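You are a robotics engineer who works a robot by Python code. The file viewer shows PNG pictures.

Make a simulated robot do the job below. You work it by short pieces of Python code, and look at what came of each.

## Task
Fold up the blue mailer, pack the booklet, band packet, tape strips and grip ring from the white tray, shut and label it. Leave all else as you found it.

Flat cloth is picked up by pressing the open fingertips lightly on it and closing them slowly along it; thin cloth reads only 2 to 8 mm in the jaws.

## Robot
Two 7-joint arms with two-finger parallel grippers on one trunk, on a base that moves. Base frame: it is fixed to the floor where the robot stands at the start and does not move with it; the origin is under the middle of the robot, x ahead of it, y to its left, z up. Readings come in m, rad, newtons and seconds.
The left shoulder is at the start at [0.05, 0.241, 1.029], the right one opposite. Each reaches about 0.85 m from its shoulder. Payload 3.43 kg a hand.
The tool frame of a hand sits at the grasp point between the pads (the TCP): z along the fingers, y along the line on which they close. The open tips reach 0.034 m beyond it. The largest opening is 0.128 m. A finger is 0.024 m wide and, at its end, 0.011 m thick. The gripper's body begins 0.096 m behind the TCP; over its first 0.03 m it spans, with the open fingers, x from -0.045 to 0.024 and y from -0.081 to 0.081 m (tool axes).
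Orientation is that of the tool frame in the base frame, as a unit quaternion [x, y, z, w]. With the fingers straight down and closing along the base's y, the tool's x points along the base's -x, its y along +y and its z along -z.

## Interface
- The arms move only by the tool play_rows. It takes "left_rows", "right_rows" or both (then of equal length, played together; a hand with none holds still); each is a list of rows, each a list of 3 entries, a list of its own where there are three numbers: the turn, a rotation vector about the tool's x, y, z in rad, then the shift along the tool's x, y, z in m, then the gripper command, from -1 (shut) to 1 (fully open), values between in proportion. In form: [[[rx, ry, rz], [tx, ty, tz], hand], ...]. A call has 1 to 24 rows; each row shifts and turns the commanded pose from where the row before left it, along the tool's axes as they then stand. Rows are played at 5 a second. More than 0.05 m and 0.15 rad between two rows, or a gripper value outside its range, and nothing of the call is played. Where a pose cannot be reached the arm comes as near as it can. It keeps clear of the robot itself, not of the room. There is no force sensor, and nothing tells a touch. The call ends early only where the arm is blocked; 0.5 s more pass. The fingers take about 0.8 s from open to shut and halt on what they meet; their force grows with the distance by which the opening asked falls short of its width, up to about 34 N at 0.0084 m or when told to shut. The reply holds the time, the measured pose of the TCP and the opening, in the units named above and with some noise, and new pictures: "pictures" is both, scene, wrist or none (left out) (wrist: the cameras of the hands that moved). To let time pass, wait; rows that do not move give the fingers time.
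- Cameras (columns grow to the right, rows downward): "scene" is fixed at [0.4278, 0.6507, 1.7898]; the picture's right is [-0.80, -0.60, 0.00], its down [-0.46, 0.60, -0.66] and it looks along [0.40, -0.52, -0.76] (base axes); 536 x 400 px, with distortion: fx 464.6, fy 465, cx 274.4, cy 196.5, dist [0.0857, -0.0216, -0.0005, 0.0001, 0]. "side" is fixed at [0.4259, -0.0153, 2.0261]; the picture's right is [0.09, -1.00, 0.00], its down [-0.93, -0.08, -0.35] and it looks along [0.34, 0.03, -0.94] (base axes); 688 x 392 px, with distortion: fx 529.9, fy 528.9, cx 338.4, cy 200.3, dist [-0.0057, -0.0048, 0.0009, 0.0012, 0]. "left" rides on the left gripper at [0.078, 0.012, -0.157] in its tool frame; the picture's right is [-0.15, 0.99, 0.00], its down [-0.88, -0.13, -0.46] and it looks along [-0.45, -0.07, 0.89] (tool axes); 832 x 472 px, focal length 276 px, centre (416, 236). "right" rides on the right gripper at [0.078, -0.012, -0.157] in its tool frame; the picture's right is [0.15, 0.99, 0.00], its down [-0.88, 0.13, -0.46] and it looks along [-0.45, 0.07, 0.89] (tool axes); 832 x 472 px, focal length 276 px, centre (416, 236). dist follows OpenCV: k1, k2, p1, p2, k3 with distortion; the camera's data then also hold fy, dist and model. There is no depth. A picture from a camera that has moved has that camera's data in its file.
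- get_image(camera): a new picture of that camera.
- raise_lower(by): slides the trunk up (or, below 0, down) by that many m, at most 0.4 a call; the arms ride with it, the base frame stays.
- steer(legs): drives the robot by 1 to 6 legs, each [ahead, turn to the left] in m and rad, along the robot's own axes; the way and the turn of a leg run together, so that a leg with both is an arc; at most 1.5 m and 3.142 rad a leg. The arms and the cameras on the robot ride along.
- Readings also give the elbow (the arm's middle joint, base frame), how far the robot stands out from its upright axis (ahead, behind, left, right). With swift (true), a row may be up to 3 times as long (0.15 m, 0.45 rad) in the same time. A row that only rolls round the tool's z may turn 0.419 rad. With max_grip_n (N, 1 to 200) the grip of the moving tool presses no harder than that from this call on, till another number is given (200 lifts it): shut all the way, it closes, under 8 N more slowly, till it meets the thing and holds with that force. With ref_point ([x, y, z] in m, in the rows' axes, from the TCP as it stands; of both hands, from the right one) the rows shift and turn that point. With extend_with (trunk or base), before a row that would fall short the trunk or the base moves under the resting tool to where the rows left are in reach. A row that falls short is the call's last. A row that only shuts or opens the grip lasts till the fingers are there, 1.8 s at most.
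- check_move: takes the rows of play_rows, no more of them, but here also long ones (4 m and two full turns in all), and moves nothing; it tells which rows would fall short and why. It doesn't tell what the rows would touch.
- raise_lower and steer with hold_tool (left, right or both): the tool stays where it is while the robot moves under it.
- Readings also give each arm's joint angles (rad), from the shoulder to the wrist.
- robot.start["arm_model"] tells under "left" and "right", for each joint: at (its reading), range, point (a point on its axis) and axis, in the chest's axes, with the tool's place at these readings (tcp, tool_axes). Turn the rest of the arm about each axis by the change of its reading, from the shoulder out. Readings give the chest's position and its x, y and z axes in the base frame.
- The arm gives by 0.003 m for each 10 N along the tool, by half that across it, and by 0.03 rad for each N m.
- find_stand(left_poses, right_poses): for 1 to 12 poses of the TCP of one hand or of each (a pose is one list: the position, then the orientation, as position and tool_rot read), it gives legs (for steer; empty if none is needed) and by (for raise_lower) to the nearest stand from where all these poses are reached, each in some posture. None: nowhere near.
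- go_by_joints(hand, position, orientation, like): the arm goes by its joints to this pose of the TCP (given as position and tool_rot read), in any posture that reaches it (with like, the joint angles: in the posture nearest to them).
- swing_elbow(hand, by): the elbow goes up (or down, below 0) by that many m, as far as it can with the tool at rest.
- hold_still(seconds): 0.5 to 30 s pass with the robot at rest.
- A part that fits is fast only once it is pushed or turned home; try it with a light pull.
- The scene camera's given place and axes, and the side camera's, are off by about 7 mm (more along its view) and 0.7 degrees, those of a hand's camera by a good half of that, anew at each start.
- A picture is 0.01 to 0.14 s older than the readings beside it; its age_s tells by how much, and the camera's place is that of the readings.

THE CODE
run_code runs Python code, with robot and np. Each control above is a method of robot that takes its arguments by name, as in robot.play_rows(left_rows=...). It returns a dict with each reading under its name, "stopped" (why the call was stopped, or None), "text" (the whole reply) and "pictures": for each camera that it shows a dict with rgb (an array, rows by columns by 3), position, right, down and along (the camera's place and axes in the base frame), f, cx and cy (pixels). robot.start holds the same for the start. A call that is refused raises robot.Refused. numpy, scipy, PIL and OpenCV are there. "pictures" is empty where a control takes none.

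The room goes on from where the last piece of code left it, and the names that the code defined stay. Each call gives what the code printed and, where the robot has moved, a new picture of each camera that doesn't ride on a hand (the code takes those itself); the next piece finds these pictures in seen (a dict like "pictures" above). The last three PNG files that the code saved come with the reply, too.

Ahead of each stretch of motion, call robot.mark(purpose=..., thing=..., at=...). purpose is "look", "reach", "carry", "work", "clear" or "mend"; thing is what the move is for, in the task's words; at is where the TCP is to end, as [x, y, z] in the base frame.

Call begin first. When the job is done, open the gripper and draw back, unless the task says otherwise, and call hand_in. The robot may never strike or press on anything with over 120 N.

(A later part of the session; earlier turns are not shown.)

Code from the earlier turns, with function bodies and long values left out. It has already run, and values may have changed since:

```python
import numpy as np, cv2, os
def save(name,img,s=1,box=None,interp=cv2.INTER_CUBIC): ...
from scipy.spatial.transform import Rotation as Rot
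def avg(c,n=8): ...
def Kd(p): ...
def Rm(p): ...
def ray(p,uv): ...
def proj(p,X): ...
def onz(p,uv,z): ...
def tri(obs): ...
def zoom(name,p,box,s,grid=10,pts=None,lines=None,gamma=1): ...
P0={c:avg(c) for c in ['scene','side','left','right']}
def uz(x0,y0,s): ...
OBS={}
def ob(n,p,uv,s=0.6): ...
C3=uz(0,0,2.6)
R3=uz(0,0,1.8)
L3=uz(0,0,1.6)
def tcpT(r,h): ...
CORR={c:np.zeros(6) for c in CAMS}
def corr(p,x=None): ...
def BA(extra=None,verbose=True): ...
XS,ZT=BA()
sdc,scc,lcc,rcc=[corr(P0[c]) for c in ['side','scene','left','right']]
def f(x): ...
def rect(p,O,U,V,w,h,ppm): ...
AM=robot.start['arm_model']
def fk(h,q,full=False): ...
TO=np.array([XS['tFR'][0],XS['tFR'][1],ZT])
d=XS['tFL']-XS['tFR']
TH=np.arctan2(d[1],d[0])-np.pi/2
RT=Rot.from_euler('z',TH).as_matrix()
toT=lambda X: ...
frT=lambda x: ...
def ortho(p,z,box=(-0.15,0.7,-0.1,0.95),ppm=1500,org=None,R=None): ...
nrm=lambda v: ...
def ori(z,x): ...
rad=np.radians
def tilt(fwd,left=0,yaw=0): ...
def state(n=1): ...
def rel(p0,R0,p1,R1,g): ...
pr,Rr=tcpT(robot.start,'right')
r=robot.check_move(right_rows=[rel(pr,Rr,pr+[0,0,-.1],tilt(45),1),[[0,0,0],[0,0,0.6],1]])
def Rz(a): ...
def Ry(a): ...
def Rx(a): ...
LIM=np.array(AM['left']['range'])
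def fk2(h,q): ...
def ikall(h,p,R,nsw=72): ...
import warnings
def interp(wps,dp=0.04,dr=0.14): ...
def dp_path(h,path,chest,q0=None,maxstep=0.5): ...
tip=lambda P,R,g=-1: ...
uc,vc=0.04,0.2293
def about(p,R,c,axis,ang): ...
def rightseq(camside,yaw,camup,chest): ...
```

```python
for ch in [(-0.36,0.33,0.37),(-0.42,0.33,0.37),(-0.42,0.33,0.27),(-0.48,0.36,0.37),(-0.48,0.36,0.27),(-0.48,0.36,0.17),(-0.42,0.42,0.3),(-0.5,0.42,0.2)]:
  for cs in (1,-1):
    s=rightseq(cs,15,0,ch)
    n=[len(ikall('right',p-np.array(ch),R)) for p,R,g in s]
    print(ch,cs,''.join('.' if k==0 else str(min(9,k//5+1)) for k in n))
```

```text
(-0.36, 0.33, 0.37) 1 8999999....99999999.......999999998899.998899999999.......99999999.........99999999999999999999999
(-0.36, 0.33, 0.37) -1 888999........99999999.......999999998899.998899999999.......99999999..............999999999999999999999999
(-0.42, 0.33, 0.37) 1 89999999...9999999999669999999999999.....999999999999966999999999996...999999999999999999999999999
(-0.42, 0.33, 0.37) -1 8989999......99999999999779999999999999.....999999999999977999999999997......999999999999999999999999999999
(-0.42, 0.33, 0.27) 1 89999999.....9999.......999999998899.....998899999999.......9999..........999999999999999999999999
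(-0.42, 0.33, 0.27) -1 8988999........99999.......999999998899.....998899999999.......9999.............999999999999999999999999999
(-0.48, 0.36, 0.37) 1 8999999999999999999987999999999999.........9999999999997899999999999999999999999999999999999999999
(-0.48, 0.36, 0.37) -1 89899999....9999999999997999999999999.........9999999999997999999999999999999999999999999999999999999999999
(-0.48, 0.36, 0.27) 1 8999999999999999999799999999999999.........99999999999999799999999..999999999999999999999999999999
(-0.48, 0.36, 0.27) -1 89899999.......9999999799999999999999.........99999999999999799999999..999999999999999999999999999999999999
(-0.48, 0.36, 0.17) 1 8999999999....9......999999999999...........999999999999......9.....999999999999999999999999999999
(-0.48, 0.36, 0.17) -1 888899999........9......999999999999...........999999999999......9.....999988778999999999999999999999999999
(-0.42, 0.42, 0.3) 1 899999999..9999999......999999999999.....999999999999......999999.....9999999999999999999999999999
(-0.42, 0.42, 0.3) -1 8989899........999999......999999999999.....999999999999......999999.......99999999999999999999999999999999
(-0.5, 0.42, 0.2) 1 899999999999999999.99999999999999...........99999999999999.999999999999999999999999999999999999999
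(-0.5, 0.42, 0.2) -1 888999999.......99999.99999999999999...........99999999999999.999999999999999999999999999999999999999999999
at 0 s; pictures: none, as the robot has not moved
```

```python
def swing(P,amax,uend,step=10,c0=None):
    out=[];c0=uc+.0745 if c0 is None else c0
    for a in np.linspace(0,amax,int(round(amax/step))+1)[1:]:
        p,R=about(P[0],P[1],[c0,0,0.001],[0,1,0],rad(a))
        t=np.clip((a-45)/(amax-45),0,1); p=p+[(uend-c0)*t*t*(3-2*t),0,0]
        out.append((p,R,-1))
    return out
def rightseq(camside,yaw,camup,chest,vp=0.19):
    p0=np.array(chest[:3])+[0.4025,-0.3444,0.048]
    Rp=Rz(rad(yaw))@ori([1,0,0],[0,camside,0]); P=tip([-0.006,vp,0.001],Rp)
    w=[(p0,tilt(0),1),tip([0.30,vc,0.0],tilt(40)),tip([0.04,vc,0.0],tilt(40)),tip([-0.06,vc,0.04],tilt(50)),tip([-0.135,vp,0.0],Rp),P]
    s=swing(P,110,0.025); w+=s+s[-2::-1]+[P]
    w.append(tip([uc-0.05,vc-.06,0.055],Ry(rad(45))@Rp))
    k=180 if camup else 0
    R1=tilt(20,35,k);R2=tilt(20,0,k)
    w+=[tip([uc-0.1,vc-.165,0.045],R1),tip([uc+0.1,vc-.165,0.045],R1),tip([uc,vc-.3,-0.02],R1),tip([uc,vc-.12,0.13],R2),tip([uc,vc-.1,0.03],R2)]
    return w
for ch in [(-0.42,0.33,0.36),(-0.45,0.33,0.36),(-0.48,0.36,0.36),(-0.45,0.40,0.36),(-0.45,0.28,0.36)]:
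  for yaw in (0,):
   for cs in (1,-1):
    w=rightseq(cs,yaw,0,ch); s=[w[0]]+interp(w)
    n=[len(ikall('right',p-np.array(ch),R)) for p,R,g in s]
    print(ch,cs,''.join('.' if k==0 else str(min(9,k//5+1)) for k in n),dp_path('right',s,ch,np.array(AM['right']['at']))[1])
```

```text
(-0.42, 0.33, 0.36) 1 8899999999999999999999999..9999999999999999999999999987788877777777788877899999999999999999......9999999999999999999999999 ('unreach', 25)
(-0.42, 0.33, 0.36) -1 8899999999999999999999999999999999999999999999999999987788877777777788877899999999999999999........9999999999999999999999999999 ('unreach', 91)
(-0.45, 0.33, 0.36) 1 89999999999999999999999999999999999999999999999999999879988877777778889978999999999999999999779999999999999999999999999999 118.89933854318647
(-0.45, 0.33, 0.36) -1 8999999999999999999999999999999999999999999999999999987998887777777888997899999999999999999999999999999999999999999999999999999 107.1445065310704
(-0.48, 0.36, 0.36) 1 899999999999999999999999999999999999999999999999979999999988877797778889999999979999999999969999999999999999999999999999999 116.54202347632835
(-0.48, 0.36, 0.36) -1 89999999999999999999999999999999999999999999999998999999998887779777888999999998999999999997999999999999999999999999999999999999 107.47844256459483
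(-0.45, 0.4, 0.36) 1 899999999999999999999997.....999999999999999999666999999999877777778999999999666999999999967999999999999999999999999999999 ('unreach', 24)
(-0.45, 0.4, 0.36) -1 899999999999999999999997...9999999999999999999977799999999987777777899999999977799999999996799999999999999999999999999999999999 ('unreach', 24)
(-0.45, 0.28, 0.36) 1 899999999999999999999999999999999999789999999999999999867999888878888999768999999999999999999986999999999999999999999999999 3170.405609471763
(-0.45, 0.28, 0.36) -1 89999999999999999999999999999999999999999999999999999986799988887888899976899999999999999999999999999999999999999999999999999999 106.60114497818277
at 0 s; pictures: none, as the robot has not moved
```

```python
def emu(h,w,ch,last=None):
    last=last or robot.start
    c=np.array(last['chest position']); A=np.array(last['chest axes']).T
    p,R=tcpT(last,h); rows=[]
    for P,Q,g in w:
        P2=c+A@(P-np.array(ch)); Q2=A@Q; rows.append(rel(p,R,P2,Q2,g)); p,R=P2,Q2
    return rows
def rightseq2(camside,camup,chest,vp=0.19):
    Rp=ori([1,0,0],[0,camside,0]); P=tip([-0.006,vp,0.001],Rp)
    w=[tip([0.30,vc,0.0],tilt(40)),tip([0.04,vc,0.0],tilt(40)),tip([-0.06,vc,0.04],tilt(50)),tip([-0.135,vp,0.0],Rp),P]
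    s=swing(P,110,0.025,step=27); w+=s+s[-2::-1]+[P]
    w.append(tip([uc-0.05,vc-.06,0.055],Ry(rad(45))@Rp))
    k=180 if camup else 0
    R1=tilt(20,35,k);R2=tilt(20,0,k)
    w+=[tip([uc-0.1,vc-.165,0.045],R1),tip([uc+0.1,vc-.165,0.045],R1),tip([uc,vc-.3,-0.02],R1),tip([uc,vc-.12,0.13],R2),tip([uc,vc-.1,0.03],R2)]
    return w
for ch in [(-0.46,0.33,0.36),(-0.48,0.34,0.36)]:
  for cs in (1,-1):
    for cu in (0,1):
        try: print(ch,cs,cu,robot.check_move(right_rows=emu('right',rightseq2(cs,cu,ch),ch))['text'])
        except robot.Refused as e: print('ref',e)
```

```text
(-0.46, 0.33, 0.36) 1 0 right hand would fall short: row 1, 2, 3, 4, 5, 6, 7, 8, 9, 10, 12, 13, 14, 15, 18, 19 (row 1: joint 1, 2 at its end (1 is at the shoulder); short by 0.216 m and 0.262 rad; another posture of the arm reaches the last pose; with extend_with the robot looks for a place from which the rows are in reach)
(-0.46, 0.33, 0.36) 1 1 right hand would fall short: row 1, 2, 3, 4, 5, 6, 7, 8, 9, 10, 12, 13, 14, 15 (row 1: joint 1, 2 at its end (1 is at the shoulder); short by 0.216 m and 0.262 rad; another posture of the arm reaches the last pose; with extend_with the robot looks for a place from which the rows are in reach)
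(-0.46, 0.33, 0.36) -1 0 right hand would fall short: row 1, 2, 3, 4, 5, 6, 7, 8, 9, 10, 11, 12, 13, 14, 15, 16, 17, 18 (row 1: joint 1, 2 at its end (1 is at the shoulder); short by 0.216 m and 0.262 rad; another posture of the arm reaches the last pose; with extend_with the robot looks for a place from which the rows are in reach)
(-0.46, 0.33, 0.36) -1 1 right hand would fall short: row 1, 2, 3, 4, 5, 6, 7, 8, 9, 10, 11, 12, 13, 14, 15, 16, 17, 18, 19 (row 1: joint 1, 2 at its end (1 is at the shoulder); short by 0.216 m and 0.262 rad; another posture of the arm reaches the last pose; with extend_with the robot looks for a place from which the rows are in reach)
(-0.48, 0.34, 0.36) 1 0 right hand would fall short: row 1, 2, 3, 4, 5, 6, 7, 8, 9, 10, 12, 13, 14, 15, 17, 18, 19 (row 1: joint 1, 2 at its end (1 is at the shoulder); short by 0.226 m and 0.262 rad; another posture of the arm reaches the last pose; with extend_with the robot looks for a place from which the rows are in reach)
(-0.48, 0.34, 0.36) 1 1 right hand would fall short: row 1, 2, 3, 4, 5, 6, 7, 8, 9, 10, 12, 13, 14, 17 (row 1: joint 1, 2 at its end (1 is at the shoulder); short by 0.226 m and 0.262 rad; another posture of the arm reaches the last pose; with extend_with the robot looks for a place from which the rows are in reach)
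(-0.48, 0.34, 0.36) -1 0 right hand would fall short: row 1, 2, 3, 4, 5, 6, 7, 8, 9, 10, 11, 12, 13, 14, 16, 17, 18 (row 1: joint 1, 2 at its end (1 is at the shoulder); short by 0.226 m and 0.262 rad; another posture of the arm reaches the last pose; with extend_with the robot looks for a place from which the rows are in reach)
(-0.48, 0.34, 0.36) -1 1 right hand would fall short: row 1, 2, 3, 4, 5, 6, 7, 8, 9, 10, 11, 12, 13, 14, 15, 16, 17, 18, 19 (row 1: joint 1, 2 at its end (1 is at the shoulder); short by 0.226 m and 0.262 rad; another posture of the arm reaches the last pose; with extend_with the robot looks for a place from which the rows are in reach)
at 0 s; pictures: scene, side
```

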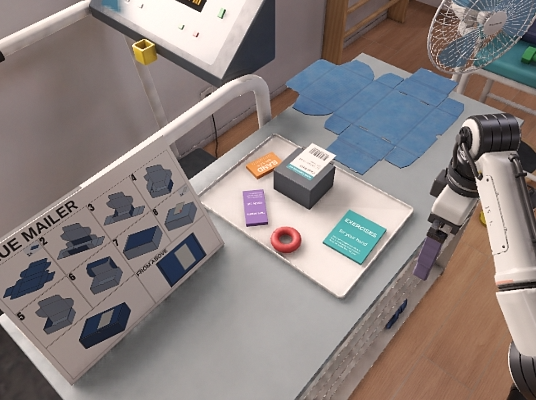

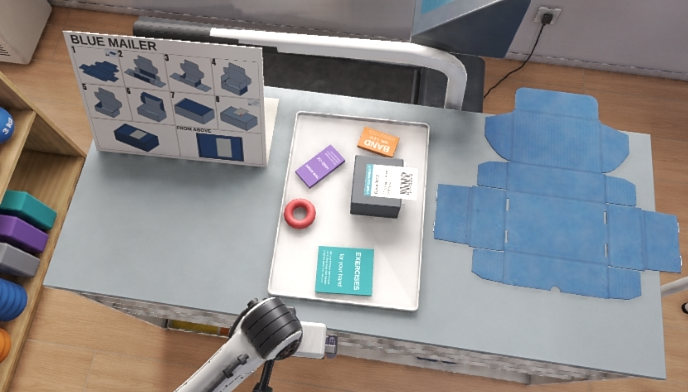

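```python
ch=(-0.46,0.33,0.36)
for cs in (1,-1):
  for q0 in (np.array(AM['right']['at']),None):
    w=rightseq(cs,0,0,ch)
    if q0 is None: w=w[1:]
    s=[w[0]]+interp(w)
    Q,t=dp_path('right',s,ch,q0); print(cs,t)
    for i in list(range(0,len(Q),6))+[len(Q)-1]: print(i,Q[i].round(2),s[i][0].round(2))
```

```text
1 117.1619018141965
0 [ 2.5   0.96 -1.93  1.55  2.09 -2.    0.61] [-0.06 -0.01  0.41]
6 [ 1.86  0.83 -1.58  1.67  1.58 -1.57  0.84] [0.08 0.08 0.26]
12 [ 1.4   0.46 -1.48  1.31  0.98 -1.19  0.94] [0.21 0.18 0.1 ]
18 [ 0.81  0.32 -0.97  1.5   0.28 -1.32  0.9 ] [0.17 0.23 0.03]
24 [ 0.07  0.28 -0.8   2.33 -0.35 -1.62  0.76] [-0.05  0.23  0.05]
30 [-0.72  0.14 -0.48  2.41 -0.65 -0.63  1.14] [-0.12  0.21  0.04]
36 [-1.   -0.24 -0.17  2.09 -0.44  0.37  1.46] [-0.16  0.2   0.01]
42 [-0.59 -0.3  -0.1   1.86 -0.31  0.29  1.57] [-0.04  0.19  0.  ]
48 [-0.28 -0.03 -0.41  2.37 -0.46 -1.11  1.86] [-0.02  0.19  0.08]
54 [ 0.78  0.45 -0.74  2.12  0.54 -1.95  2.5 ] [0.03 0.19 0.13]
60 [ 1.36  0.48 -1.17  1.53  1.36 -1.86  2.55] [0.05 0.19 0.16]
66 [ 1.45  0.39 -1.27  1.24  1.51 -1.89  2.42] [0.06 0.19 0.15]
72 [ 1.03  0.51 -0.88  1.95  0.88 -1.93  2.61] [0.03 0.19 0.15]
78 [ 0.12  0.21 -0.54  2.36 -0.22 -1.61  2.1 ] [-0.    0.19  0.1 ]
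84 [-0.63 -0.3  -0.18  2.1  -0.34 -0.1   1.56] [-0.04  0.19  0.03]
90 [-0.46 -0.23 -0.27  2.36 -0.36 -0.89  1.6 ] [-0.04  0.18  0.05]
96 [-0.16  0.2   0.07  2.47  0.46 -1.53  1.2 ] [-0.05  0.12  0.08]
102 [-0.02  0.43  0.41  2.15  1.15 -1.82  0.31] [-0.07  0.05  0.07]
108 [ 0.55  0.51  0.04  1.39  1.06 -1.63  0.12] [0.11 0.02 0.06]
114 [ 0.26  0.74  0.09  1.71  1.15 -1.59  0.2 ] [ 0.03 -0.03  0.05]
120 [ 0.86  0.68 -0.71  2.02  0.88 -1.88  0.87] [0.03 0.12 0.13]
122 [ 0.71  0.64 -0.75  1.98  0.72 -1.76  0.85] [0.03 0.13 0.06]
1 29.95798987796267
0 [ 0.89 -0.17 -0.23  0.82 -0.14 -1.05  0.33] [0.28 0.23 0.03]
6 [ 0.2  -0.04 -0.44  1.95 -0.24 -1.51  0.39] [0.06 0.23 0.03]
12 [-0.44  0.15 -0.63  2.47 -0.58 -1.15  0.76] [-0.1   0.22  0.05]
18 [-0.94 -0.08 -0.29  2.28 -0.73 -0.06  1.47] [-0.14  0.21  0.02]
24 [-0.89 -0.27 -0.15  1.95 -0.24  0.49  1.5 ] [-0.14  0.19  0.  ]
30 [-0.61 -0.3  -0.22  2.19 -0.35 -0.31  1.56] [-0.03  0.19  0.04]
36 [ 0.33  0.32 -0.62  2.32 -0.02 -1.77  2.25] [0.   0.19 0.11]
42 [ 1.14  0.52 -0.97  1.86  1.03 -1.9   2.63] [0.03 0.19 0.15]
48 [ 1.46  0.31 -1.27  1.05  1.52 -1.94  2.32] [0.07 0.19 0.15]
54 [ 1.34  0.52 -1.16  1.65  1.31 -1.83  2.6 ] [0.04 0.19 0.15]
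60 [ 0.64  0.41 -0.69  2.2   0.35 -1.93  2.42] [0.02 0.19 0.13]
66 [-0.44 -0.16 -0.34  2.33 -0.47 -0.81  1.74] [-0.02  0.19  0.07]
72 [-0.62 -0.3  -0.14  2.02 -0.7   0.02  1.94] [-0.04  0.19  0.01]
78 [-0.16 -0.15 -0.17  2.46 -0.16 -1.53  1.45] [-0.04  0.16  0.08]
84 [-0.12  0.31  0.32  2.34  0.9  -1.64  0.72] [-0.06  0.08  0.07]
90 [ 0.36  0.46  0.15  1.72  1.05 -1.73  0.26] [0.05 0.05 0.07]
96 [ 0.33  0.65  0.18  1.38  1.21 -1.6  -0.05] [ 0.05 -0.06  0.02]
102 [ 0.56  0.73 -0.29  1.99  0.95 -1.8   0.61] [0.03 0.05 0.12]
107 [ 0.71  0.64 -0.75  1.98  0.72 -1.76  0.85] [0.03 0.13 0.06]
-1 106.88035281209505
0 [ 2.5   0.96 -1.93  1.55  2.09 -2.    0.61] [-0.06 -0.01  0.41]
6 [ 1.86  0.83 -1.58  1.67  1.58 -1.57  0.84] [0.08 0.08 0.26]
12 [ 1.4   0.46 -1.48  1.31  0.98 -1.19  0.94] [0.21 0.18 0.1 ]
18 [ 0.87  0.35 -1.05  1.5   0.33 -1.3   0.96] [0.17 0.23 0.03]
24 [ 0.27  0.43 -0.98  2.33 -0.23 -1.69  0.99] [-0.05  0.23  0.05]
30 [-0.11  0.45 -1.16  2.31 -1.02 -1.51  0.57] [-0.12  0.21  0.04]
36 [ 0.07  0.64 -1.58  2.05 -1.4  -1.63  0.4 ] [-0.16  0.2   0.01]
42 [ 0.43  0.65 -1.66  1.86 -1.19 -1.5   0.36] [-0.04  0.19  0.  ]
48 [ 0.81  0.76 -1.53  2.37 -0.21 -1.6  -0.03] [-0.02  0.19  0.08]
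54 [ 1.32  0.71 -1.37  2.12  0.92 -1.59 -0.23] [0.03 0.19 0.13]
60 [ 1.49  0.52 -1.36  1.53  1.49 -1.74 -0.57] [0.05 0.19 0.16]
66 [ 1.5   0.4  -1.36  1.24  1.58 -1.84 -0.72] [0.06 0.19 0.15]
72 [ 1.41  0.66 -1.35  1.95  1.16 -1.62 -0.34] [0.03 0.19 0.15]
78 [ 1.02  0.76 -1.46  2.36  0.22 -1.62 -0.07] [-0.    0.19  0.1 ]
84 [ 0.74  0.68 -1.9   2.1  -0.83 -1.64  0.3 ] [-0.04  0.19  0.03]
90 [ 0.59  0.81 -1.43  2.36 -0.35 -1.52 -0.09] [-0.04  0.18  0.05]
96 [ 0.31  0.71 -0.57  2.42  0.44 -1.69 -0.2 ] [-0.04  0.14  0.08]
102 [ 0.07  0.76 -0.05  2.31  0.97 -1.6   0.17] [-0.06  0.09  0.07]
108 [ 0.08  0.52  0.28  2.02  1.16 -1.73  0.33] [-0.03  0.05  0.07]
114 [ 0.47  0.61  0.02  1.4   1.18 -1.57  0.1 ] [ 0.09 -0.01  0.05]
120 [ 0.32  0.74 -0.01  1.83  1.07 -1.64  0.34] [ 0.03 -0.    0.07]
126 [ 0.78  0.66 -0.73  2.01  0.8  -1.82  0.86] [0.03 0.12 0.1 ]
127 [ 0.71  0.64 -0.75  1.98  0.72 -1.76  0.85] [0.03 0.13 0.06]
-1 19.838485756728225
0 [ 0.9  -0.14 -0.31  0.82 -0.08 -1.05  0.37] [0.28 0.23 0.03]
6 [ 0.23  0.02 -0.49  1.95 -0.2  -1.52  0.46] [0.06 0.23 0.03]
12 [-0.21  0.26 -0.88  2.4  -0.77 -1.45  0.55] [-0.1   0.22  0.05]
18 [-0.12  0.54 -1.28  2.18 -1.28 -1.48  0.48] [-0.14  0.21  0.02]
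24 [ 0.14  0.68 -1.62  1.95 -1.45 -1.57  0.3 ] [-0.14  0.19  0.  ]
30 [ 0.53  0.74 -1.58  2.19 -0.79 -1.49  0.09] [-0.03  0.19  0.04]
36 [ 1.11  0.75 -1.43  2.32  0.42 -1.61 -0.1 ] [0.   0.19 0.11]
42 [ 1.44  0.64 -1.35  1.86  1.26 -1.64 -0.39] [0.03 0.19 0.15]
48 [ 1.5   0.32 -1.36  1.05  1.6  -1.89 -0.82] [0.07 0.19 0.15]
54 [ 1.48  0.56 -1.35  1.65  1.43 -1.7  -0.51] [0.04 0.19 0.15]
60 [ 1.26  0.73 -1.38  2.2   0.77 -1.59 -0.18] [0.02 0.19 0.13]
66 [ 0.82  0.76 -1.67  2.33 -0.38 -1.6   0.07] [-0.02  0.19  0.07]
72 [ 0.6   0.7  -1.78  2.02 -0.96 -1.56  0.3 ] [-0.04  0.19  0.01]
78 [ 0.55  0.77 -0.98  2.43  0.23 -1.65 -0.28] [-0.04  0.16  0.08]
84 [ 0.2   0.74 -0.31  2.38  0.71 -1.65  0.  ] [-0.05  0.11  0.08]
90 [-0.03  0.6   0.23  2.21  1.12 -1.69  0.26] [-0.07  0.06  0.07]
96 [ 0.48  0.52  0.01  1.55  1.09 -1.63  0.25] [0.09 0.05 0.07]
102 [ 0.25  0.75  0.17  1.35  1.33 -1.54 -0.11] [ 0.03 -0.09  0.01]
108 [ 0.72  0.7  -0.45  2.02  0.92 -1.89  0.73] [0.03 0.08 0.14]
112 [ 0.71  0.64 -0.75  1.98  0.72 -1.76  0.85] [0.03 0.13 0.06]
at 0 s; pictures: none, as the robot has not moved
```

```python
M=np.diag([1,-1,1.])
def mirror(w,ch): return [(M@(P-np.array(ch))+np.array(ch),M@R@M,g) for P,R,g in w]
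for ch in [(-0.46,0.33,0.36),(-0.48,0.34,0.36),(-0.46,0.30,0.33)]:
  for cs in (-1,1):
    for cu in (0,):
        try: print(ch,cs,cu,robot.check_move(left_rows=emu('left',mirror(rightseq2(cs,cu,ch),ch),ch))['text'])
        except robot.Refused as e: print('ref',e)
```

```text
(-0.46, 0.33, 0.36) -1 0 left hand would fall short: row 4, 5, 6 (row 4: the arm would meet the robot's body; short by 0.096 m and 1.484 rad; another posture of the arm reaches the last pose; with extend_with the robot looks for a place from which the rows are in reach)
(-0.46, 0.33, 0.36) 1 0 left hand would fall short: row 4, 5, 13, 14 (row 4: the arm would meet the robot's body; short by 0.096 m and 1.484 rad; another posture of the arm reaches the last pose; with extend_with the robot looks for a place from which the rows are in reach)
(-0.48, 0.34, 0.36) -1 0 left hand would fall short: row 4, 5, 6 (row 4: the arm would meet the robot's body; short by 0.084 m and 1.257 rad; another posture of the arm reaches the last pose; with extend_with the robot looks for a place from which the rows are in reach)
(-0.48, 0.34, 0.36) 1 0 left hand would fall short: row 4, 5, 13 (row 4: the arm would meet the robot's body; short by 0.082 m and 1.222 rad; another posture of the arm reaches the last pose; with extend_with the robot looks for a place from which the rows are in reach)
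(-0.46, 0.3, 0.33) -1 0 left hand would fall short: row 4, 5, 6 (row 4: the arm would meet the robot's body; short by 0.097 m and 1.484 rad; another posture of the arm reaches the last pose; with extend_with the robot looks for a place from which the rows are in reach)
(-0.46, 0.3, 0.33) 1 0 left hand would fall short: row 4, 5, 7, 8, 9, 10, 11, 12, 13, 15 (row 4: the arm would meet the robot's body; short by 0.097 m and 1.484 rad; another posture of the arm reaches the last pose; with extend_with the robot looks for a place from which the rows are in reach)
at 0 s; pictures: scene, side
```

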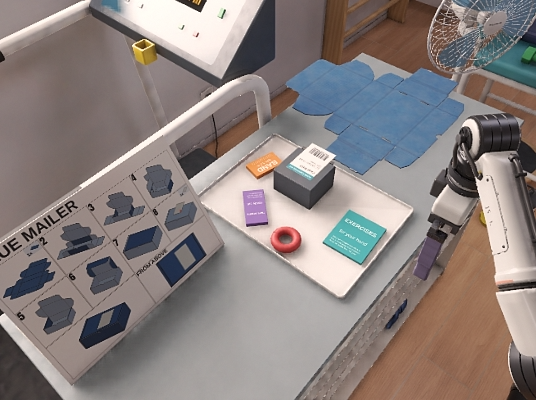

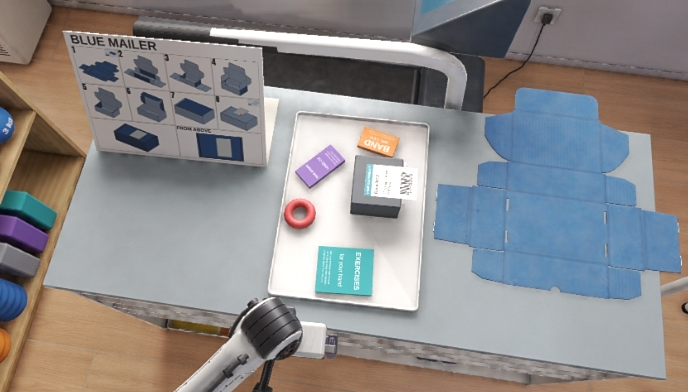

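```python
def scoop(E,Rp,ss=((0,45),(0.05,35),(0.09,18),(0.107,0))):
    out=[]
    for s,ph in ss:
        R=Ry(rad(ph))@Rp; out.append(tip(np.array(E)+s*R[:,2],R,1))
    return out
def rightseq2(camside,camup,chest,vp=0.19,yaw=0):
    Rp=ori([1,0,0],[0,camside,0]); P=tip([-0.006,vp,0.001],Rp)
    w=[tip([0.30,vc,0.0],tilt(40)),tip([0.04,vc,0.0],tilt(40)),tip([-0.08,vp,0.09],Ry(rad(55))@Rp)]+scoop([-0.1125,vp,0.001],Rp)
    s=swing(P,110,0.025,step=27); w+=s+s[-2::-1]+[P]
    w.append(tip([uc-0.05,vc-.06,0.055],Ry(rad(45))@Rp))
    k=180 if camup else 0
    R1=tilt(20,35,k);R2=tilt(20,0,k)
    w+=[tip([uc-0.1,vc-.165,0.045],R1),tip([uc+0.1,vc-.165,0.045],R1),tip([uc,vc-.3,-0.02],R1),tip([uc,vc-.12,0.13],R2),tip([uc,vc-.1,0.03],R2)]
    return w
for ch in [(-0.46,0.33,0.36),(-0.48,0.36,0.36),(-0.46,0.36,0.33),(-0.46,0.38,0.36),(-0.50,0.36,0.30)]:
  for vp in (0.19,0.15):
        try: print(ch,vp,robot.check_move(left_rows=emu('left',mirror(rightseq2(-1,0,ch,vp),ch),ch))['text'])
        except robot.Refused as e: print('ref',e)
```

```text
(-0.46, 0.33, 0.36) 0.19 left hand would fall short: row 3, 4, 5, 6 (row 3: joint 4 at its end (1 is at the shoulder); short by 0.024 m and 0.227 rad; another posture of the arm reaches the last pose; with extend_with the robot looks for a place from which the rows are in reach)
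(-0.46, 0.33, 0.36) 0.15 left hand would fall short: row 3, 4, 5 (row 3: joint 4 at its end (1 is at the shoulder); short by 0.043 m and 0.367 rad; another posture of the arm reaches the last pose; with extend_with the robot looks for a place from which the rows are in reach)
(-0.48, 0.36, 0.36) 0.19 left hand would fall short: row 3, 4, 5 (row 3: joint 4 at its end (1 is at the shoulder); short by 0.016 m and 0.14 rad; another posture of the arm reaches the last pose; with extend_with the robot looks for a place from which the rows are in reach)
(-0.48, 0.36, 0.36) 0.15 left hand would fall short: row 3, 4, 5 (row 3: joint 4 at its end (1 is at the shoulder); short by 0.03 m and 0.262 rad; another posture of the arm reaches the last pose; with extend_with the robot looks for a place from which the rows are in reach)
(-0.46, 0.36, 0.33) 0.19 left hand would fall short: row 3, 4, 5, 6 (row 3: joint 4 at its end (1 is at the shoulder); short by 0.047 m and 0.471 rad; another posture of the arm reaches the last pose; with extend_with the robot looks for a place from which the rows are in reach)
(-0.46, 0.36, 0.33) 0.15 left hand would fall short: row 3, 4, 5, 6, 7 (row 3: joint 4 at its end (1 is at the shoulder); short by 0.062 m and 0.576 rad; another posture of the arm reaches the last pose; with extend_with the robot looks for a place from which the rows are in reach)
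(-0.46, 0.38, 0.36) 0.19 left hand would fall short: row 3, 4, 5 (row 3: joint 4 at its end (1 is at the shoulder); short by 0.045 m and 0.419 rad; another posture of the arm reaches the last pose; with extend_with the robot looks for a place from which the rows are in reach)
(-0.46, 0.38, 0.36) 0.15 left hand would fall short: row 3, 4, 5 (row 3: joint 4 at its end (1 is at the shoulder); short by 0.056 m and 0.524 rad; another posture of the arm reaches the last pose; with extend_with the robot looks for a place from which the rows are in reach)
(-0.5, 0.36, 0.3) 0.19 left hand would fall short: row 4, 5, 6, 7, 8 (row 4: joint 4 at its end (1 is at the shoulder); short by 0.099 m and 0.175 rad; another posture of the arm reaches the last pose; with extend_with the robot looks for a place from which the rows are in reach)
(-0.5, 0.36, 0.3) 0.15 left hand would fall short: row 3, 4, 5, 6, 7, 8 (row 3: joint 4 at its end (1 is at the shoulder); short by 0.012 m and 0.087 rad; another posture of the arm reaches the last pose; with extend_with the robot looks for a place from which the rows are in reach)
at 0 s; pictures: scene, side
```

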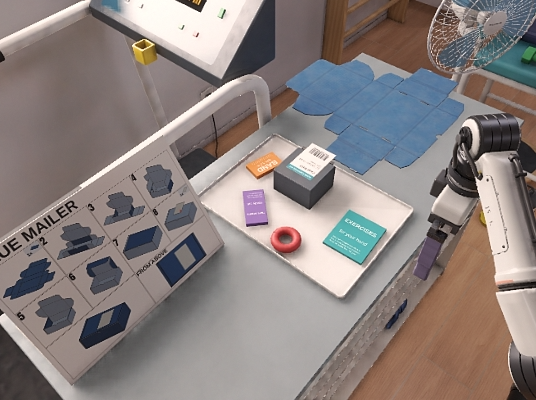

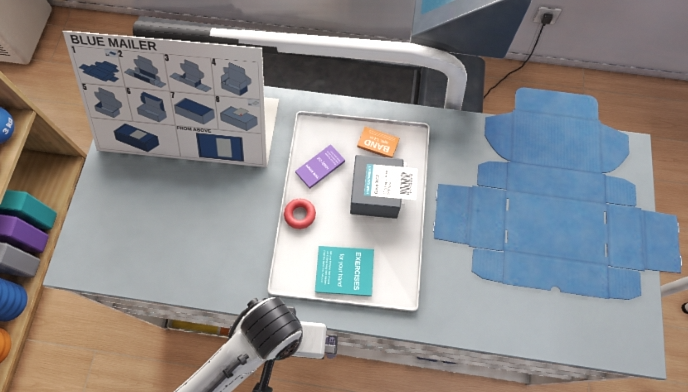

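```python
def lowertip(P,R,op):
    "pose from the inner tip edge of the lower finger; op = opening"
    y=R[:,1]*(1 if R[2,1]>0 else -1)
    return tip(np.array(P)+y*op/2,R,op/0.064-1)
def rightseq3(chest,vp=0.16,yaw=0):
    Rp=Rz(rad(yaw))@ori([1,0,0],[0,-1,0]); P=tip([-0.006,vp,0.001],Rp)
    w=[tip([0.10,vp,0.16],Ry(rad(40))@Rp),tip([-0.0,vp,0.09],Ry(rad(10))@Rp),P]
    s=swing(P,110,0.025,step=27); w+=s+s[-2::-1]+[P]
    for a,ph in [(0,0),(30,5),(60,15),(90,28),(115,38)]:
        w.append(lowertip([uc-0.0745-0.05*np.cos(rad(a)),vp,0.05*np.sin(rad(a))],Ry(rad(ph))@Rp,0.05))
    R1=tilt(20,35);R2=tilt(20,0)
    w+=[tip([uc-0.1,vc-.165,0.045],R1),tip([uc+0.1,vc-.165,0.045],R1),tip([uc,vc-.3,-0.02],R1),tip([uc,vc-.12,0.13],R2),tip([uc,vc-.1,0.03],R2)]
    return w
for ch in [(-0.46,0.33,0.36),(-0.48,0.33,0.36),(-0.48,0.36,0.36),(-0.50,0.34,0.36),(-0.50,0.34,0.30)]:
  for vp,yaw in ((0.17,0),(0.14,0),(0.17,15)):
        try: print(ch,vp,yaw,robot.check_move(left_rows=emu('left',mirror(rightseq3(ch,vp,yaw),ch),ch))['text'][:150])
        except robot.Refused as e: print('ref',e)
  w=[tip([0.275,0.285,0.03],tilt(52)),tip([0.275,0.285,0.0],tilt(52)),tip([0.015,0.285,0.0],tilt(30)),tip([0.0,0.4,0.35],tilt(0))]
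  print('   pull',robot.check_move(left_rows=emu('left',w,ch))['text'][:150])
```

```text
(-0.46, 0.33, 0.36) 0.17 0 left hand would fall short: row 12, 13, 14, 15, 16, 17, 18, 19 (row 12: the arm would meet the robot's body; short by 0.037 m and 0.0 rad; another pos
(-0.46, 0.33, 0.36) 0.14 0 left hand would fall short: row 12, 13, 14 (row 12: the arm would meet the robot's body; short by 0.032 m and 0.0 rad; another posture of the arm reac
(-0.46, 0.33, 0.36) 0.17 15 every row is in reach
   pull every row is in reach
(-0.48, 0.33, 0.36) 0.17 0 left hand would fall short: row 12, 13, 14, 15, 16, 17, 18 (row 12: the arm would meet the robot's body; short by 0.017 m and 0.0 rad; another posture
(-0.48, 0.33, 0.36) 0.14 0 left hand would fall short: row 12, 13 (row 12: the arm would meet the robot's body; short by 0.012 m and 0.0 rad; another posture of the arm reaches 
(-0.48, 0.33, 0.36) 0.17 15 every row is in reach
   pull every row is in reach
(-0.48, 0.36, 0.36) 0.17 0 left hand would fall short: row 12, 13 (row 12: the arm would meet the robot's body; short by 0.012 m and 0.0 rad; another posture of the arm reaches 
(-0.48, 0.36, 0.36) 0.14 0 every row is in reach
(-0.48, 0.36, 0.36) 0.17 15 every row is in reach
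   pull left hand would fall short: row 1, 2 (row 1: the arm would meet the robot's body; short by 0.015 m and 0.035 rad; another posture of the arm reaches t
(-0.5, 0.34, 0.36) 0.17 0 every row is in reach
(-0.5, 0.34, 0.36) 0.14 0 every row is in reach
(-0.5, 0.34, 0.36) 0.17 15 every row is in reach
   pull left hand would fall short: row 1, 2 (row 1: the arm would meet the robot's body; short by 0.017 m and 0.035 rad; another posture of the arm reaches t
(-0.5, 0.34, 0.3) 0.17 0 left hand would fall short: row 15, 16 (row 15: joint 4 at its end (1 is at the shoulder); short by 0.034 m and 0.227 rad; another posture of the arm 
(-0.5, 0.34, 0.3) 0.14 0 left hand would fall short: row 14, 15, 16, 17 (row 14: joint 4 at its end (1 is at the shoulder); short by 0.012 m and 0.07 rad; another posture of t
(-0.5, 0.34, 0.3) 0.17 15 left hand would fall short: row 14, 15, 16, 17 (row 14: joint 4 at its end (1 is at the shoulder); short by 0.008 m and 0.035 rad; another posture of 
   pull left hand would fall short: row 2 (row 2: the arm would meet the robot's body; short by 0.014 m and 0.0 rad; another posture of the arm reaches the la
at 0 s; pictures: scene, side
```

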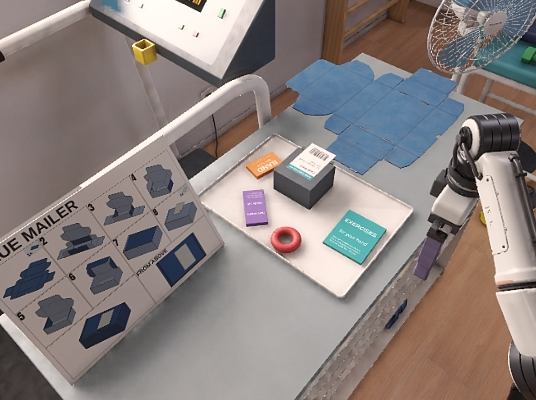

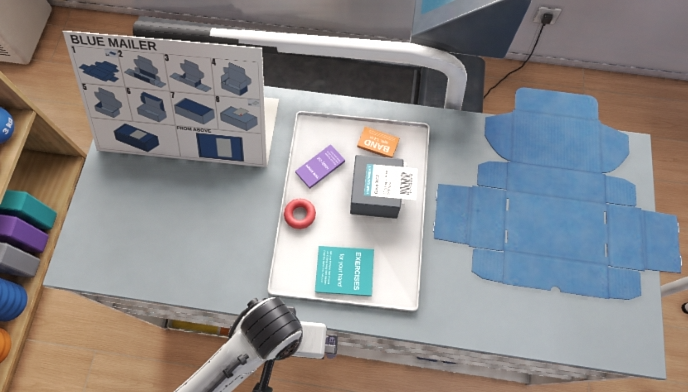

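```python
goal=frT([-0.465,0.325,0]); th=np.arctan2(goal[1],goal[0]); dist=np.hypot(*goal[:2])
endL=np.array([goal[0],goal[1],0])+Rz(TH)@[0.5015,0.0819,1.294]
robot.mark(purpose='reach',thing='blue mailer',at=endL.round(3).tolist())
r=robot.raise_lower(by=0.188); print(r['text'])
r=robot.steer(legs=[[0,float(th)],[float(dist),0],[0,float(TH-th)]]); print(r['text'])
LAST=r
print(toT([*r['robot x, y, heading'][:2],ZT]),toT(r['chest position']))
def pic(c,n=4):
    acc=None;ps=[]
    for i in range(n):
        p=robot.get_image(camera=c)['pictures'][c]; ps.append(p)
        acc=p['rgb'].astype(float) if acc is None else acc+p['rgb']
    q=dict(p); q['rgb']=(acc/n).round().astype(np.uint8); q['name']=c
    for k in ('position','right','down','along'): q[k]=np.mean([x[k] for x in ps],0)
    q['sd']=np.std([x['position'] for x in ps],0)
    return q
P1={c:pic(c) for c in ('left','right')}
print(P1['left']['sd'])
zoom('a.png',P1['left'],(0,0,832,472),1.8,40);zoom('b.png',P1['right'],(0,0,832,472),1.8,40)
```

```text
time: 2.9
left_position: [0.5012, 0.0829, 1.2929]
left_tool_rot: [-0.001, 1.0, 0.0, 0.0]
left_opening: 0.128
left_joint angles: [2.182, 0.138, -1.581, 0.853, 2.007, -2.011, 0.812]
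left_elbow: [0.303, 0.2649, 1.3925]
right_position: [0.4034, -0.3441, 1.2645]
right_tool_rot: [0.001, 1.0, 0.0, -0.001]
right_opening: 0.128
right_joint angles: [-0.309, 2.344, 0.668, 1.545, -0.831, 1.773, -2.704]
right_elbow: [0.1341, -0.4546, 1.4227]
trunk travel left (down, up): [-0.388, 0.013]
robot x, y, heading: [0.0019, -0.0035, 0.001]
stands out: [0.55, 0.28, 0.327, 0.527]
chest position: [0.0005, 0.0002, 1.2166]
chest axes: [[1.0, 0.0, -0.0001], [0.0, 1.0, 0.0], [0.0001, 0.0, 1.0]]
time: 11.6
left_position: [0.5964, -0.2773, 1.2938]
left_tool_rot: [0.021, 1.0, 0.0, -0.001]
left_opening: 0.128
left_joint angles: [2.182, 0.138, -1.578, 0.853, 2.005, -2.012, 0.812]
left_elbow: [0.4073, -0.0882, 1.3914]
right_position: [0.4818, -0.6988, 1.264]
right_tool_rot: [0.021, 1.0, 0.0, 0.0]
right_opening: 0.128
right_joint angles: [-0.307, 2.346, 0.668, 1.541, -0.829, 1.777, -2.705]
right_elbow: [0.2056, -0.7958, 1.4255]
trunk travel left (down, up): [-0.387, 0.014]
robot x, y, heading: [0.0944, -0.3416, -0.04]
stands out: [0.549, 0.28, 0.326, 0.527]
chest position: [0.0931, -0.3392, 1.2167]
chest axes: [[0.9992, -0.0412, 0.0], [0.0412, 0.9992, 0.0002], [0.0, -0.0002, 1.0]]
[-0.4515  0.3183  0.    ] [-0.453   0.3206  0.3599]
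[0. 0. 0.]
at 12 s; pictures: scene, side, a.png, b.png
```

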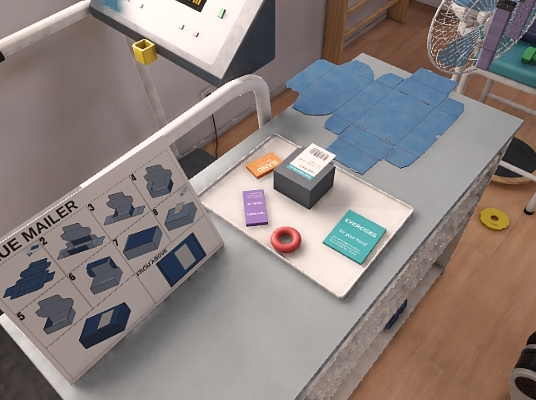

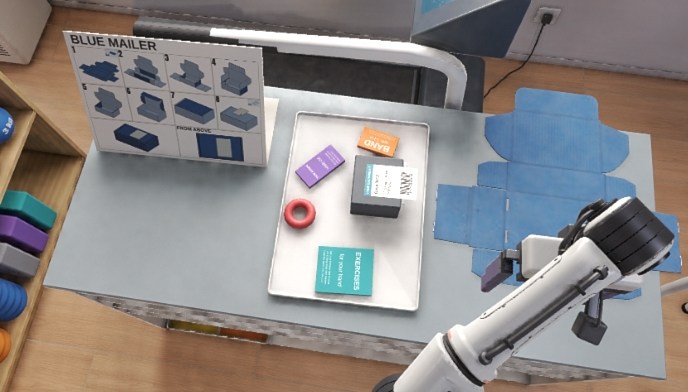

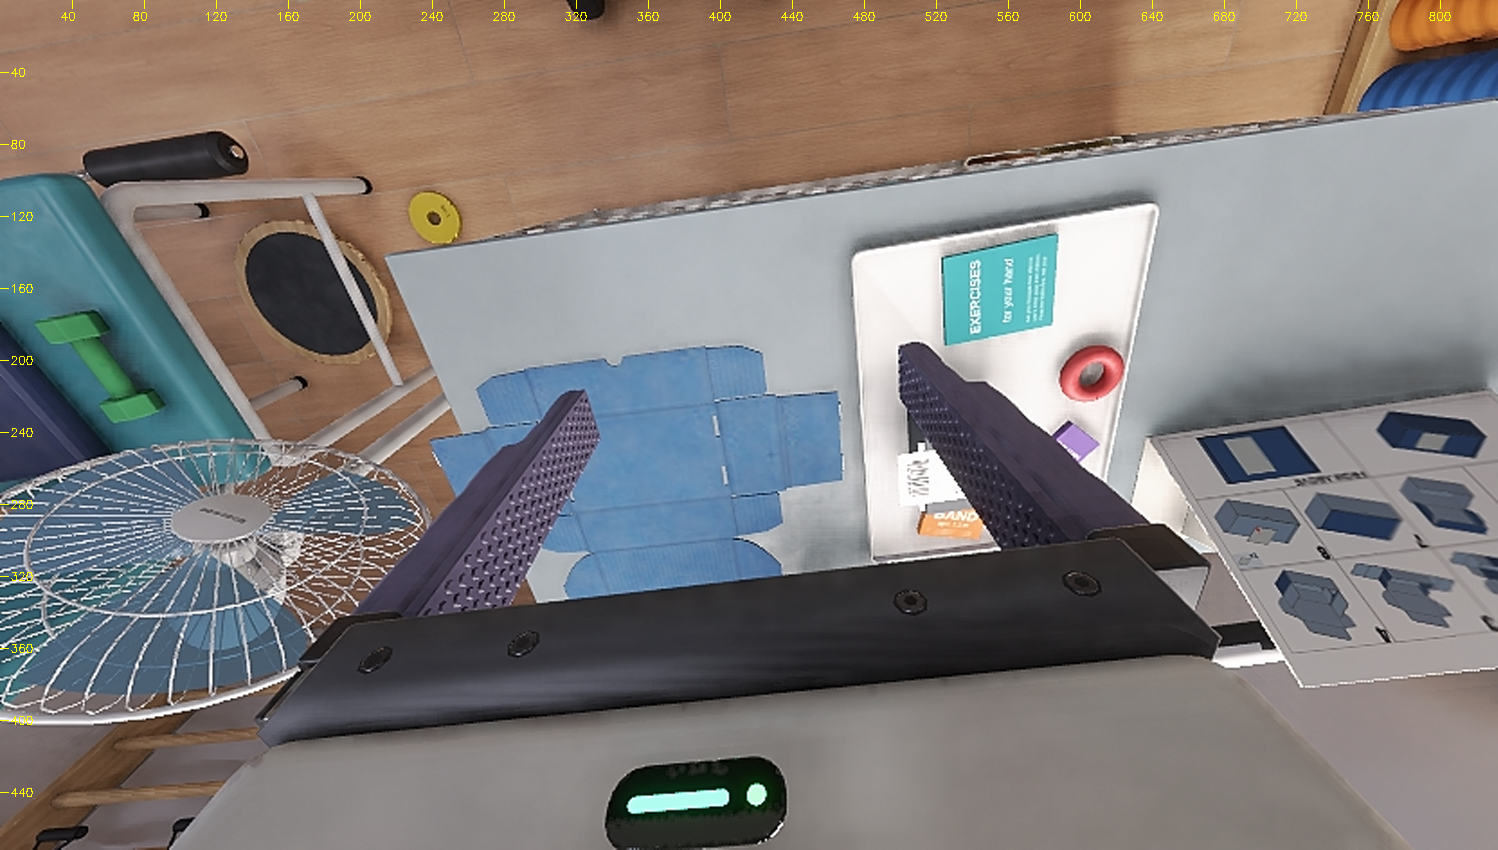

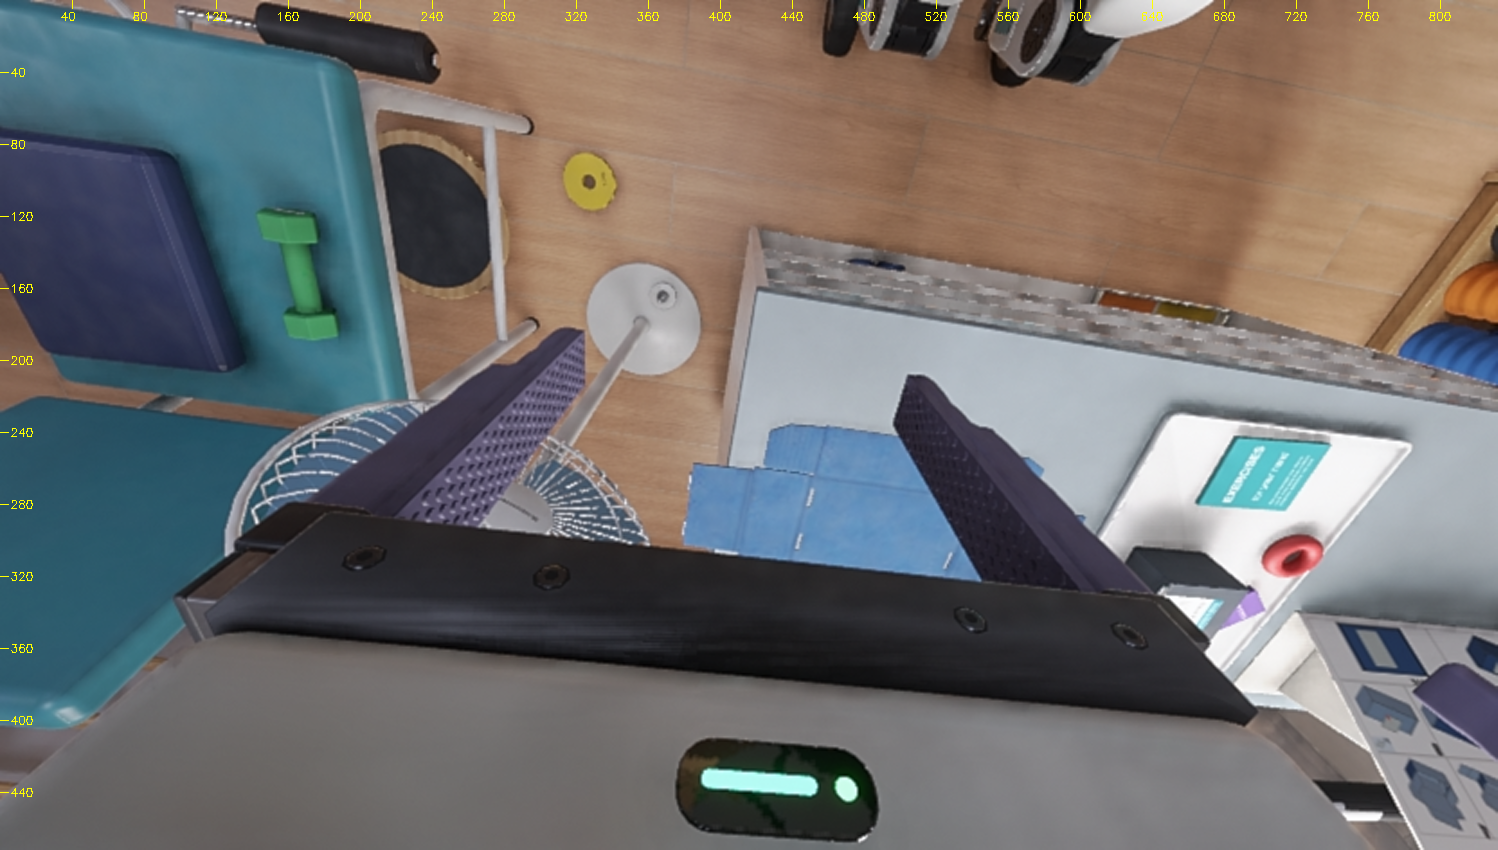

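```python
def patch(p,X,h,ppm=2000):
    return rect(p,np.array(X)+RT@[h,h,0],-RT[:,1],-RT[:,0],2*h+1e-9,2*h+1e-9,ppm).astype(np.float32)
def feat(im,sg=2.0):
    im=cv2.GaussianBlur(im,(0,0),sg); im=np.log(im+8); return np.dstack([im[...,2]-im[...,0],0.6*im.mean(2)]).astype(np.float32)
def match(n,p,X=None,h=0.014,sr=0.008,ppm=2000):
    ref,uv,_=OBS[n][0]; rc_=corr(ref); X=XS[n] if X is None else X
    Xr=onz(rc_,uv,XS[n][2]); pc=corr(p)
    A=patch(rc_,Xr,h);B=patch(pc,X,h+sr)
    fa,fb=feat(A),feat(B,2.8)
    res=cv2.matchTemplate(fb,fa,cv2.TM_CCOEFF_NORMED); _,mx,_,(x,y)=cv2.minMaxLoc(res)
    c=sr*ppm; Xn=X+RT@[-(y-c)/ppm,-(x-c)/ppm,0]
    Bs=B[y:y+A.shape[0],x:x+A.shape[1]]
    return proj(pc,Xn)[0],mx,np.vstack([A,Bs]).astype(np.uint8),toT(Xn)-toT(X)
def addview(p,names,shift=np.zeros(3),thr=0.9,s=0.6):
    tiles=[]
    for n in names:
        uv,mx,t,d=match(n,p); print(n,uv.round(1),round(mx,2),(d*1000).round(1)[:2])
        if mx>thr: ob(n,p,uv,s)
        tiles.append(t)
    return np.hstack(tiles)
t1=addview(P1['left'],['sLB','sLF','FL','BL','notch','FearL_tip','FearR_tip','innerL_F','innerR_F','BearL','lidL','bk_FL','bk_FR','bk_BR','bk_BL','tFR','trayFL','trayFR','ring'])
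t2=addview(P1['right'],['sRB','sRF','FR','FearR_tip','innerR_F','innerR_B','bk_FL','bk_FR','bk_BR','bk_BL','tFR','trayFL','trayFR'])
t2=np.pad(t2,((0,0),(0,t1.shape[1]-t2.shape[1]),(0,0)))
save('a.png',np.vstack([t1,t2]),1.4)
```

```text
sLB [402.1 263.7] 0.99 [-4.5 -1. ]
sLF [397.3 236.1] 0.98 [-4. -1.]
FL [396.3 222.7] 0.94 [-4.  -1.5]
BL [405.  274.9] 0.81 [-6.  -2.5]
notch [342.1 202.7] 0.99 [-2.5 -0. ]
FearL_tip [423.1 195.6] 0.99 [-3.  -1.5]
FearR_tip [263.9 215.5] 1.0 [-3. -0.]
innerL_F [464.3 217.1] 0.99 [-4. -2.]
innerR_F [237.5 243.4] 0.97 [-5. -1.]
BearL [431.9 273.4] 0.97 [-5.5 -2. ]
lidL [407.2 298.3] 0.83 [-6.  1.]
bk_FL [586.9 129.9] 1.0 [-2.5 -3. ]
bk_FR [522.4 143.4] 0.99 [-2.  -4.5]
bk_BR [524.5 191.4] 0.94 [-4.5 -3. ]
bk_BL [584.1 179.8] 1.0 [-3.5 -2. ]
tFR [213.5 142. ] 0.95 [-2. -0.]
trayFL [641.3 113.1] 0.82 [-4.  -4.5]
trayFR [473.8 141.4] 0.99 [-3.  -1.5]
ring [605.5 207.4] 0.9 [-5.  -4.5]
sRB [443.  300.3] 0.95 [-7.5 -0.5]
sRF [449.4 276. ] 0.92 [-5.  -0.5]
FR [451.3 264.4] 0.89 [-3.5  1. ]
FearR_tip [427.5 238.5] 0.99 [-5.  2.]
innerR_F [385.1 256.7] 0.95 [-5.5  2. ]
innerR_B [379.2 300.9] 0.94 [-7.5  2. ]
bk_FL [738.5 246.8] 0.99 [-4.5 -5.5]
bk_FR [685.4 242.7] 0.96 [-4. -8.]
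bk_BR [663.  279.7] 0.95 [-6.5 -8. ]
bk_BL [713.7 283.4] 1.0 [-5.  -2.5]
tFR [419.6 160.5] 0.82 [-4.5 -2. ]
trayFL [784.  246.2] 0.8 [-6. -4.]
trayFR [650.8 229.6] 0.93 [-6.5 -3. ]
at 12 s; pictures: a.png
```

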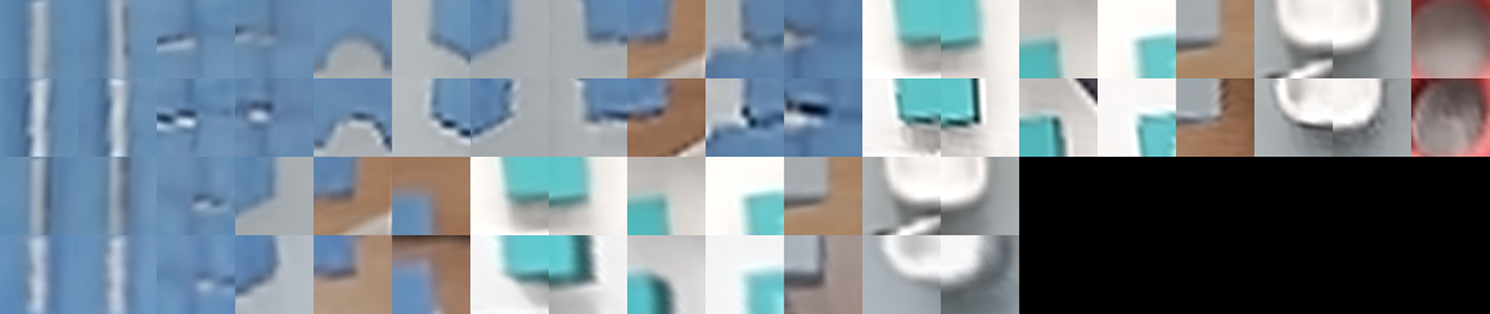

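```python
ob('disc',P1['left'],R3(434,218),1);ob('disc',P1['right'],R3(589,182),1)
ob('foot1',P1['left'],R3(368,186),1.5);ob('foot1',P1['right'],R3(529,126),1.5);ob('foot1',P0['right'],R3(327,122),1.5)
ob('foot2',P1['left'],R3(303,383),1.5);ob('foot2',P1['right'],R3(535,324),1.5);ob('foot2',P0['right'],R3(360,346),1.5)
ob('fanhub',P1['left'],R3(222,517),2);ob('fanhub',P0['scene'],C3(1288,62),2)
XS,ZT=BA(verbose=False); print(ZT,CORR)
def reframe():
    global TO,TH,RT
    TO=np.array([XS['tFR'][0],XS['tFR'][1],ZT]); d=XS['tFL']-XS['tFR']; TH=np.arctan2(d[1],d[0])-np.pi/2; RT=Rz(TH)
reframe(); print(TO,TH)
for n in ['sLB','sLF','sRB','sRF','notch','innerL_F','innerR_F','tabcorner','trayFR','fanhub']: print(n,toT(XS[n]),[float(np.linalg.norm(proj(corr(p),XS[n])[0]-uv).round(1)) for p,uv,s in OBS[n]])
CAMT={'left':(np.array([0.078,0.012,-0.157])),'right':np.array([0.078,-0.012,-0.157])}
# nominal mount from the start readings
MOUNT={}
for h,p0 in (('left',[0.5015,0.0819,1.1061]),('right',[0.4032,-0.3443,1.0771])):
    Rt=np.array(AM[h]['tool_axes']).T; p=P0[h]
    print(h,Rt.T@(p['position']-np.array(robot.start[h+'_position'])),Rt.T@(p['position']-p0),Rm(p)@Rt, Rm(p)@tcpT(robot.start,h)[1])
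    p=P1[h];pp,RR=tcpT(LAST,h); print(RR.T@(p['position']-pp),Rm(p)@RR)
ch=toT(LAST['chest position']); hd=-0.0412-TH
Rp=Rz(rad(15))@ori([1,0,0],[0,-1,0])
Pm=tip([0.10,0.17,0.16],Ry(rad(40))@Rp)
path=[Pm]+interp([Pm,tip([-0.0,0.17,0.09],Ry(rad(10))@Rp),tip([-0.006,0.17,0.001],Rp)])
Q,t=dp_path('right',path,list(ch)+[hd]);print(Q[[0,-1]],t)
q0=np.array(LAST['right_joint angles'])
for t in np.linspace(0,1,11):
    x,R,P_,A_=fk('right',q0+(Q[0]-q0)*t,True); print(round(t,1),ch+Rz(hd)@x,ch+Rz(hd)@P_[3],R[:,2])
```

```text
0.8578020381020857 {'scene': array([-0.0037,  0.0053,  0.0015, -0.01  ,  0.    ,  0.0048]), 'side': array([-0.005 ,  0.0082, -0.0082,  0.0048, -0.002 , -0.0023]), 'left': array([-0.0001, -0.0009, -0.007 ,  0.0006, -0.0034, -0.0032]), 'right': array([ 0.0015,  0.0016, -0.0091,  0.0007, -0.0007,  0.0014])}
[ 0.5211 -0.6838  0.8578] -0.06642833800447834
sLB [0.3405 0.3403 0.0031] [0.1, 0.1, 0.1]
sLF [0.2613 0.3408 0.0036] [0.1, 0.1, 0.1]
sRB [0.3403 0.1162 0.0035] [0.2, 0.3, 0.2, 0.3]
sRF [0.2619 0.1161 0.0035] [0.3, 0.3, 0.3, 0.2]
notch [0.1609 0.23   0.0034] [0.2, 0.9, 0.7, 0.2]
innerL_F [0.2331 0.5028 0.0026] [0.1, 0.0, 0.1]
innerR_F [ 0.2326 -0.0467  0.0021] [0.1, 0.5, 0.4, 0.9, 0.2]
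tabcorner [ 0.5777 -0.0005  0.0001] [0.1, 0.3]
trayFR [0.0649 0.5284 0.0118] [0.3, 0.6, 2.0, 0.2, 0.6]
fanhub [ 0.2401 -0.2214  0.1317] [0.4, 0.7]
left [ 0.0764  0.0125 -0.157 ] [ 0.0767  0.0125 -0.1568] [[-0.1465  0.9892 -0.0011]
 [-0.8798 -0.1308 -0.4568]
 [-0.4521 -0.066   0.8895]] [[-0.1484  0.9889 -0.0012]
 [-0.8796 -0.1326 -0.4567]
 [-0.4519 -0.0668  0.8896]]
[ 0.0766  0.0121 -0.1561] [[-0.1457  0.9893  0.001 ]
 [-0.8801 -0.1292 -0.4571]
 [-0.4521 -0.0674  0.8895]]
right [ 0.0763 -0.0115 -0.157 ] [ 0.077  -0.0116 -0.1566] [[ 0.1471  0.9891 -0.0007]
 [-0.8803  0.1305 -0.4561]
 [-0.4511  0.0677  0.89  ]] [[ 0.148   0.989  -0.0002]
 [-0.8791  0.1314 -0.4582]
 [-0.4531  0.068   0.8889]]
[ 0.0779 -0.0127 -0.1565] [[ 0.1458  0.9893 -0.0016]
 [-0.8808  0.129  -0.4557]
 [-0.4506  0.0678  0.8901]]
[[ 1.7456  1.0182 -1.8862  2.2593  0.6626 -0.9489 -0.0668]
 [ 0.8572  0.766  -2.2233  1.9289 -1.1621 -1.5565  0.6464]] 3.7484497683713696
0.0 [-0.0382 -0.0192  0.4079] [-0.3053 -0.1351  0.5694] [-0.0005 -0.0002 -1.    ]
0.1 [-0.025  -0.0245  0.3989] [-0.35   -0.1668  0.5482] [ 0.1879  0.2867 -0.9394]
0.2 [-0.004  -0.024   0.4003] [-0.3833 -0.1934  0.5141] [ 0.3898  0.5265 -0.7555]
0.3 [ 0.0226 -0.0232  0.4091] [-0.4017 -0.2137  0.4719] [ 0.5663  0.666  -0.4855]
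0.4 [ 0.0525 -0.0227  0.4162] [-0.4034 -0.2273  0.4275] [ 0.6958  0.6875 -0.2081]
0.5 [ 0.0843 -0.0159  0.4117] [-0.3889 -0.2338  0.387 ] [ 0.7834  0.6214 -0.0067]
0.6 [0.1146 0.0072 0.3904] [-0.3608 -0.2333  0.3561] [0.8454 0.5299 0.0673]
0.7 [0.1356 0.051  0.3525] [-0.3233 -0.2263  0.3388] [0.8848 0.4659 0.0078]
0.8 [0.1375 0.1067 0.3011] [-0.282  -0.2135  0.3378] [ 0.8863  0.435  -0.159 ]
0.9 [0.1153 0.1522 0.2408] [-0.2425 -0.1956  0.3533] [ 0.8365  0.3853 -0.3896]
1.0 [0.0748 0.1612 0.1811] [-0.2102 -0.1738  0.3839] [ 0.7463  0.2401 -0.6208]
at 12 s; pictures: none, as the robot has not moved
```

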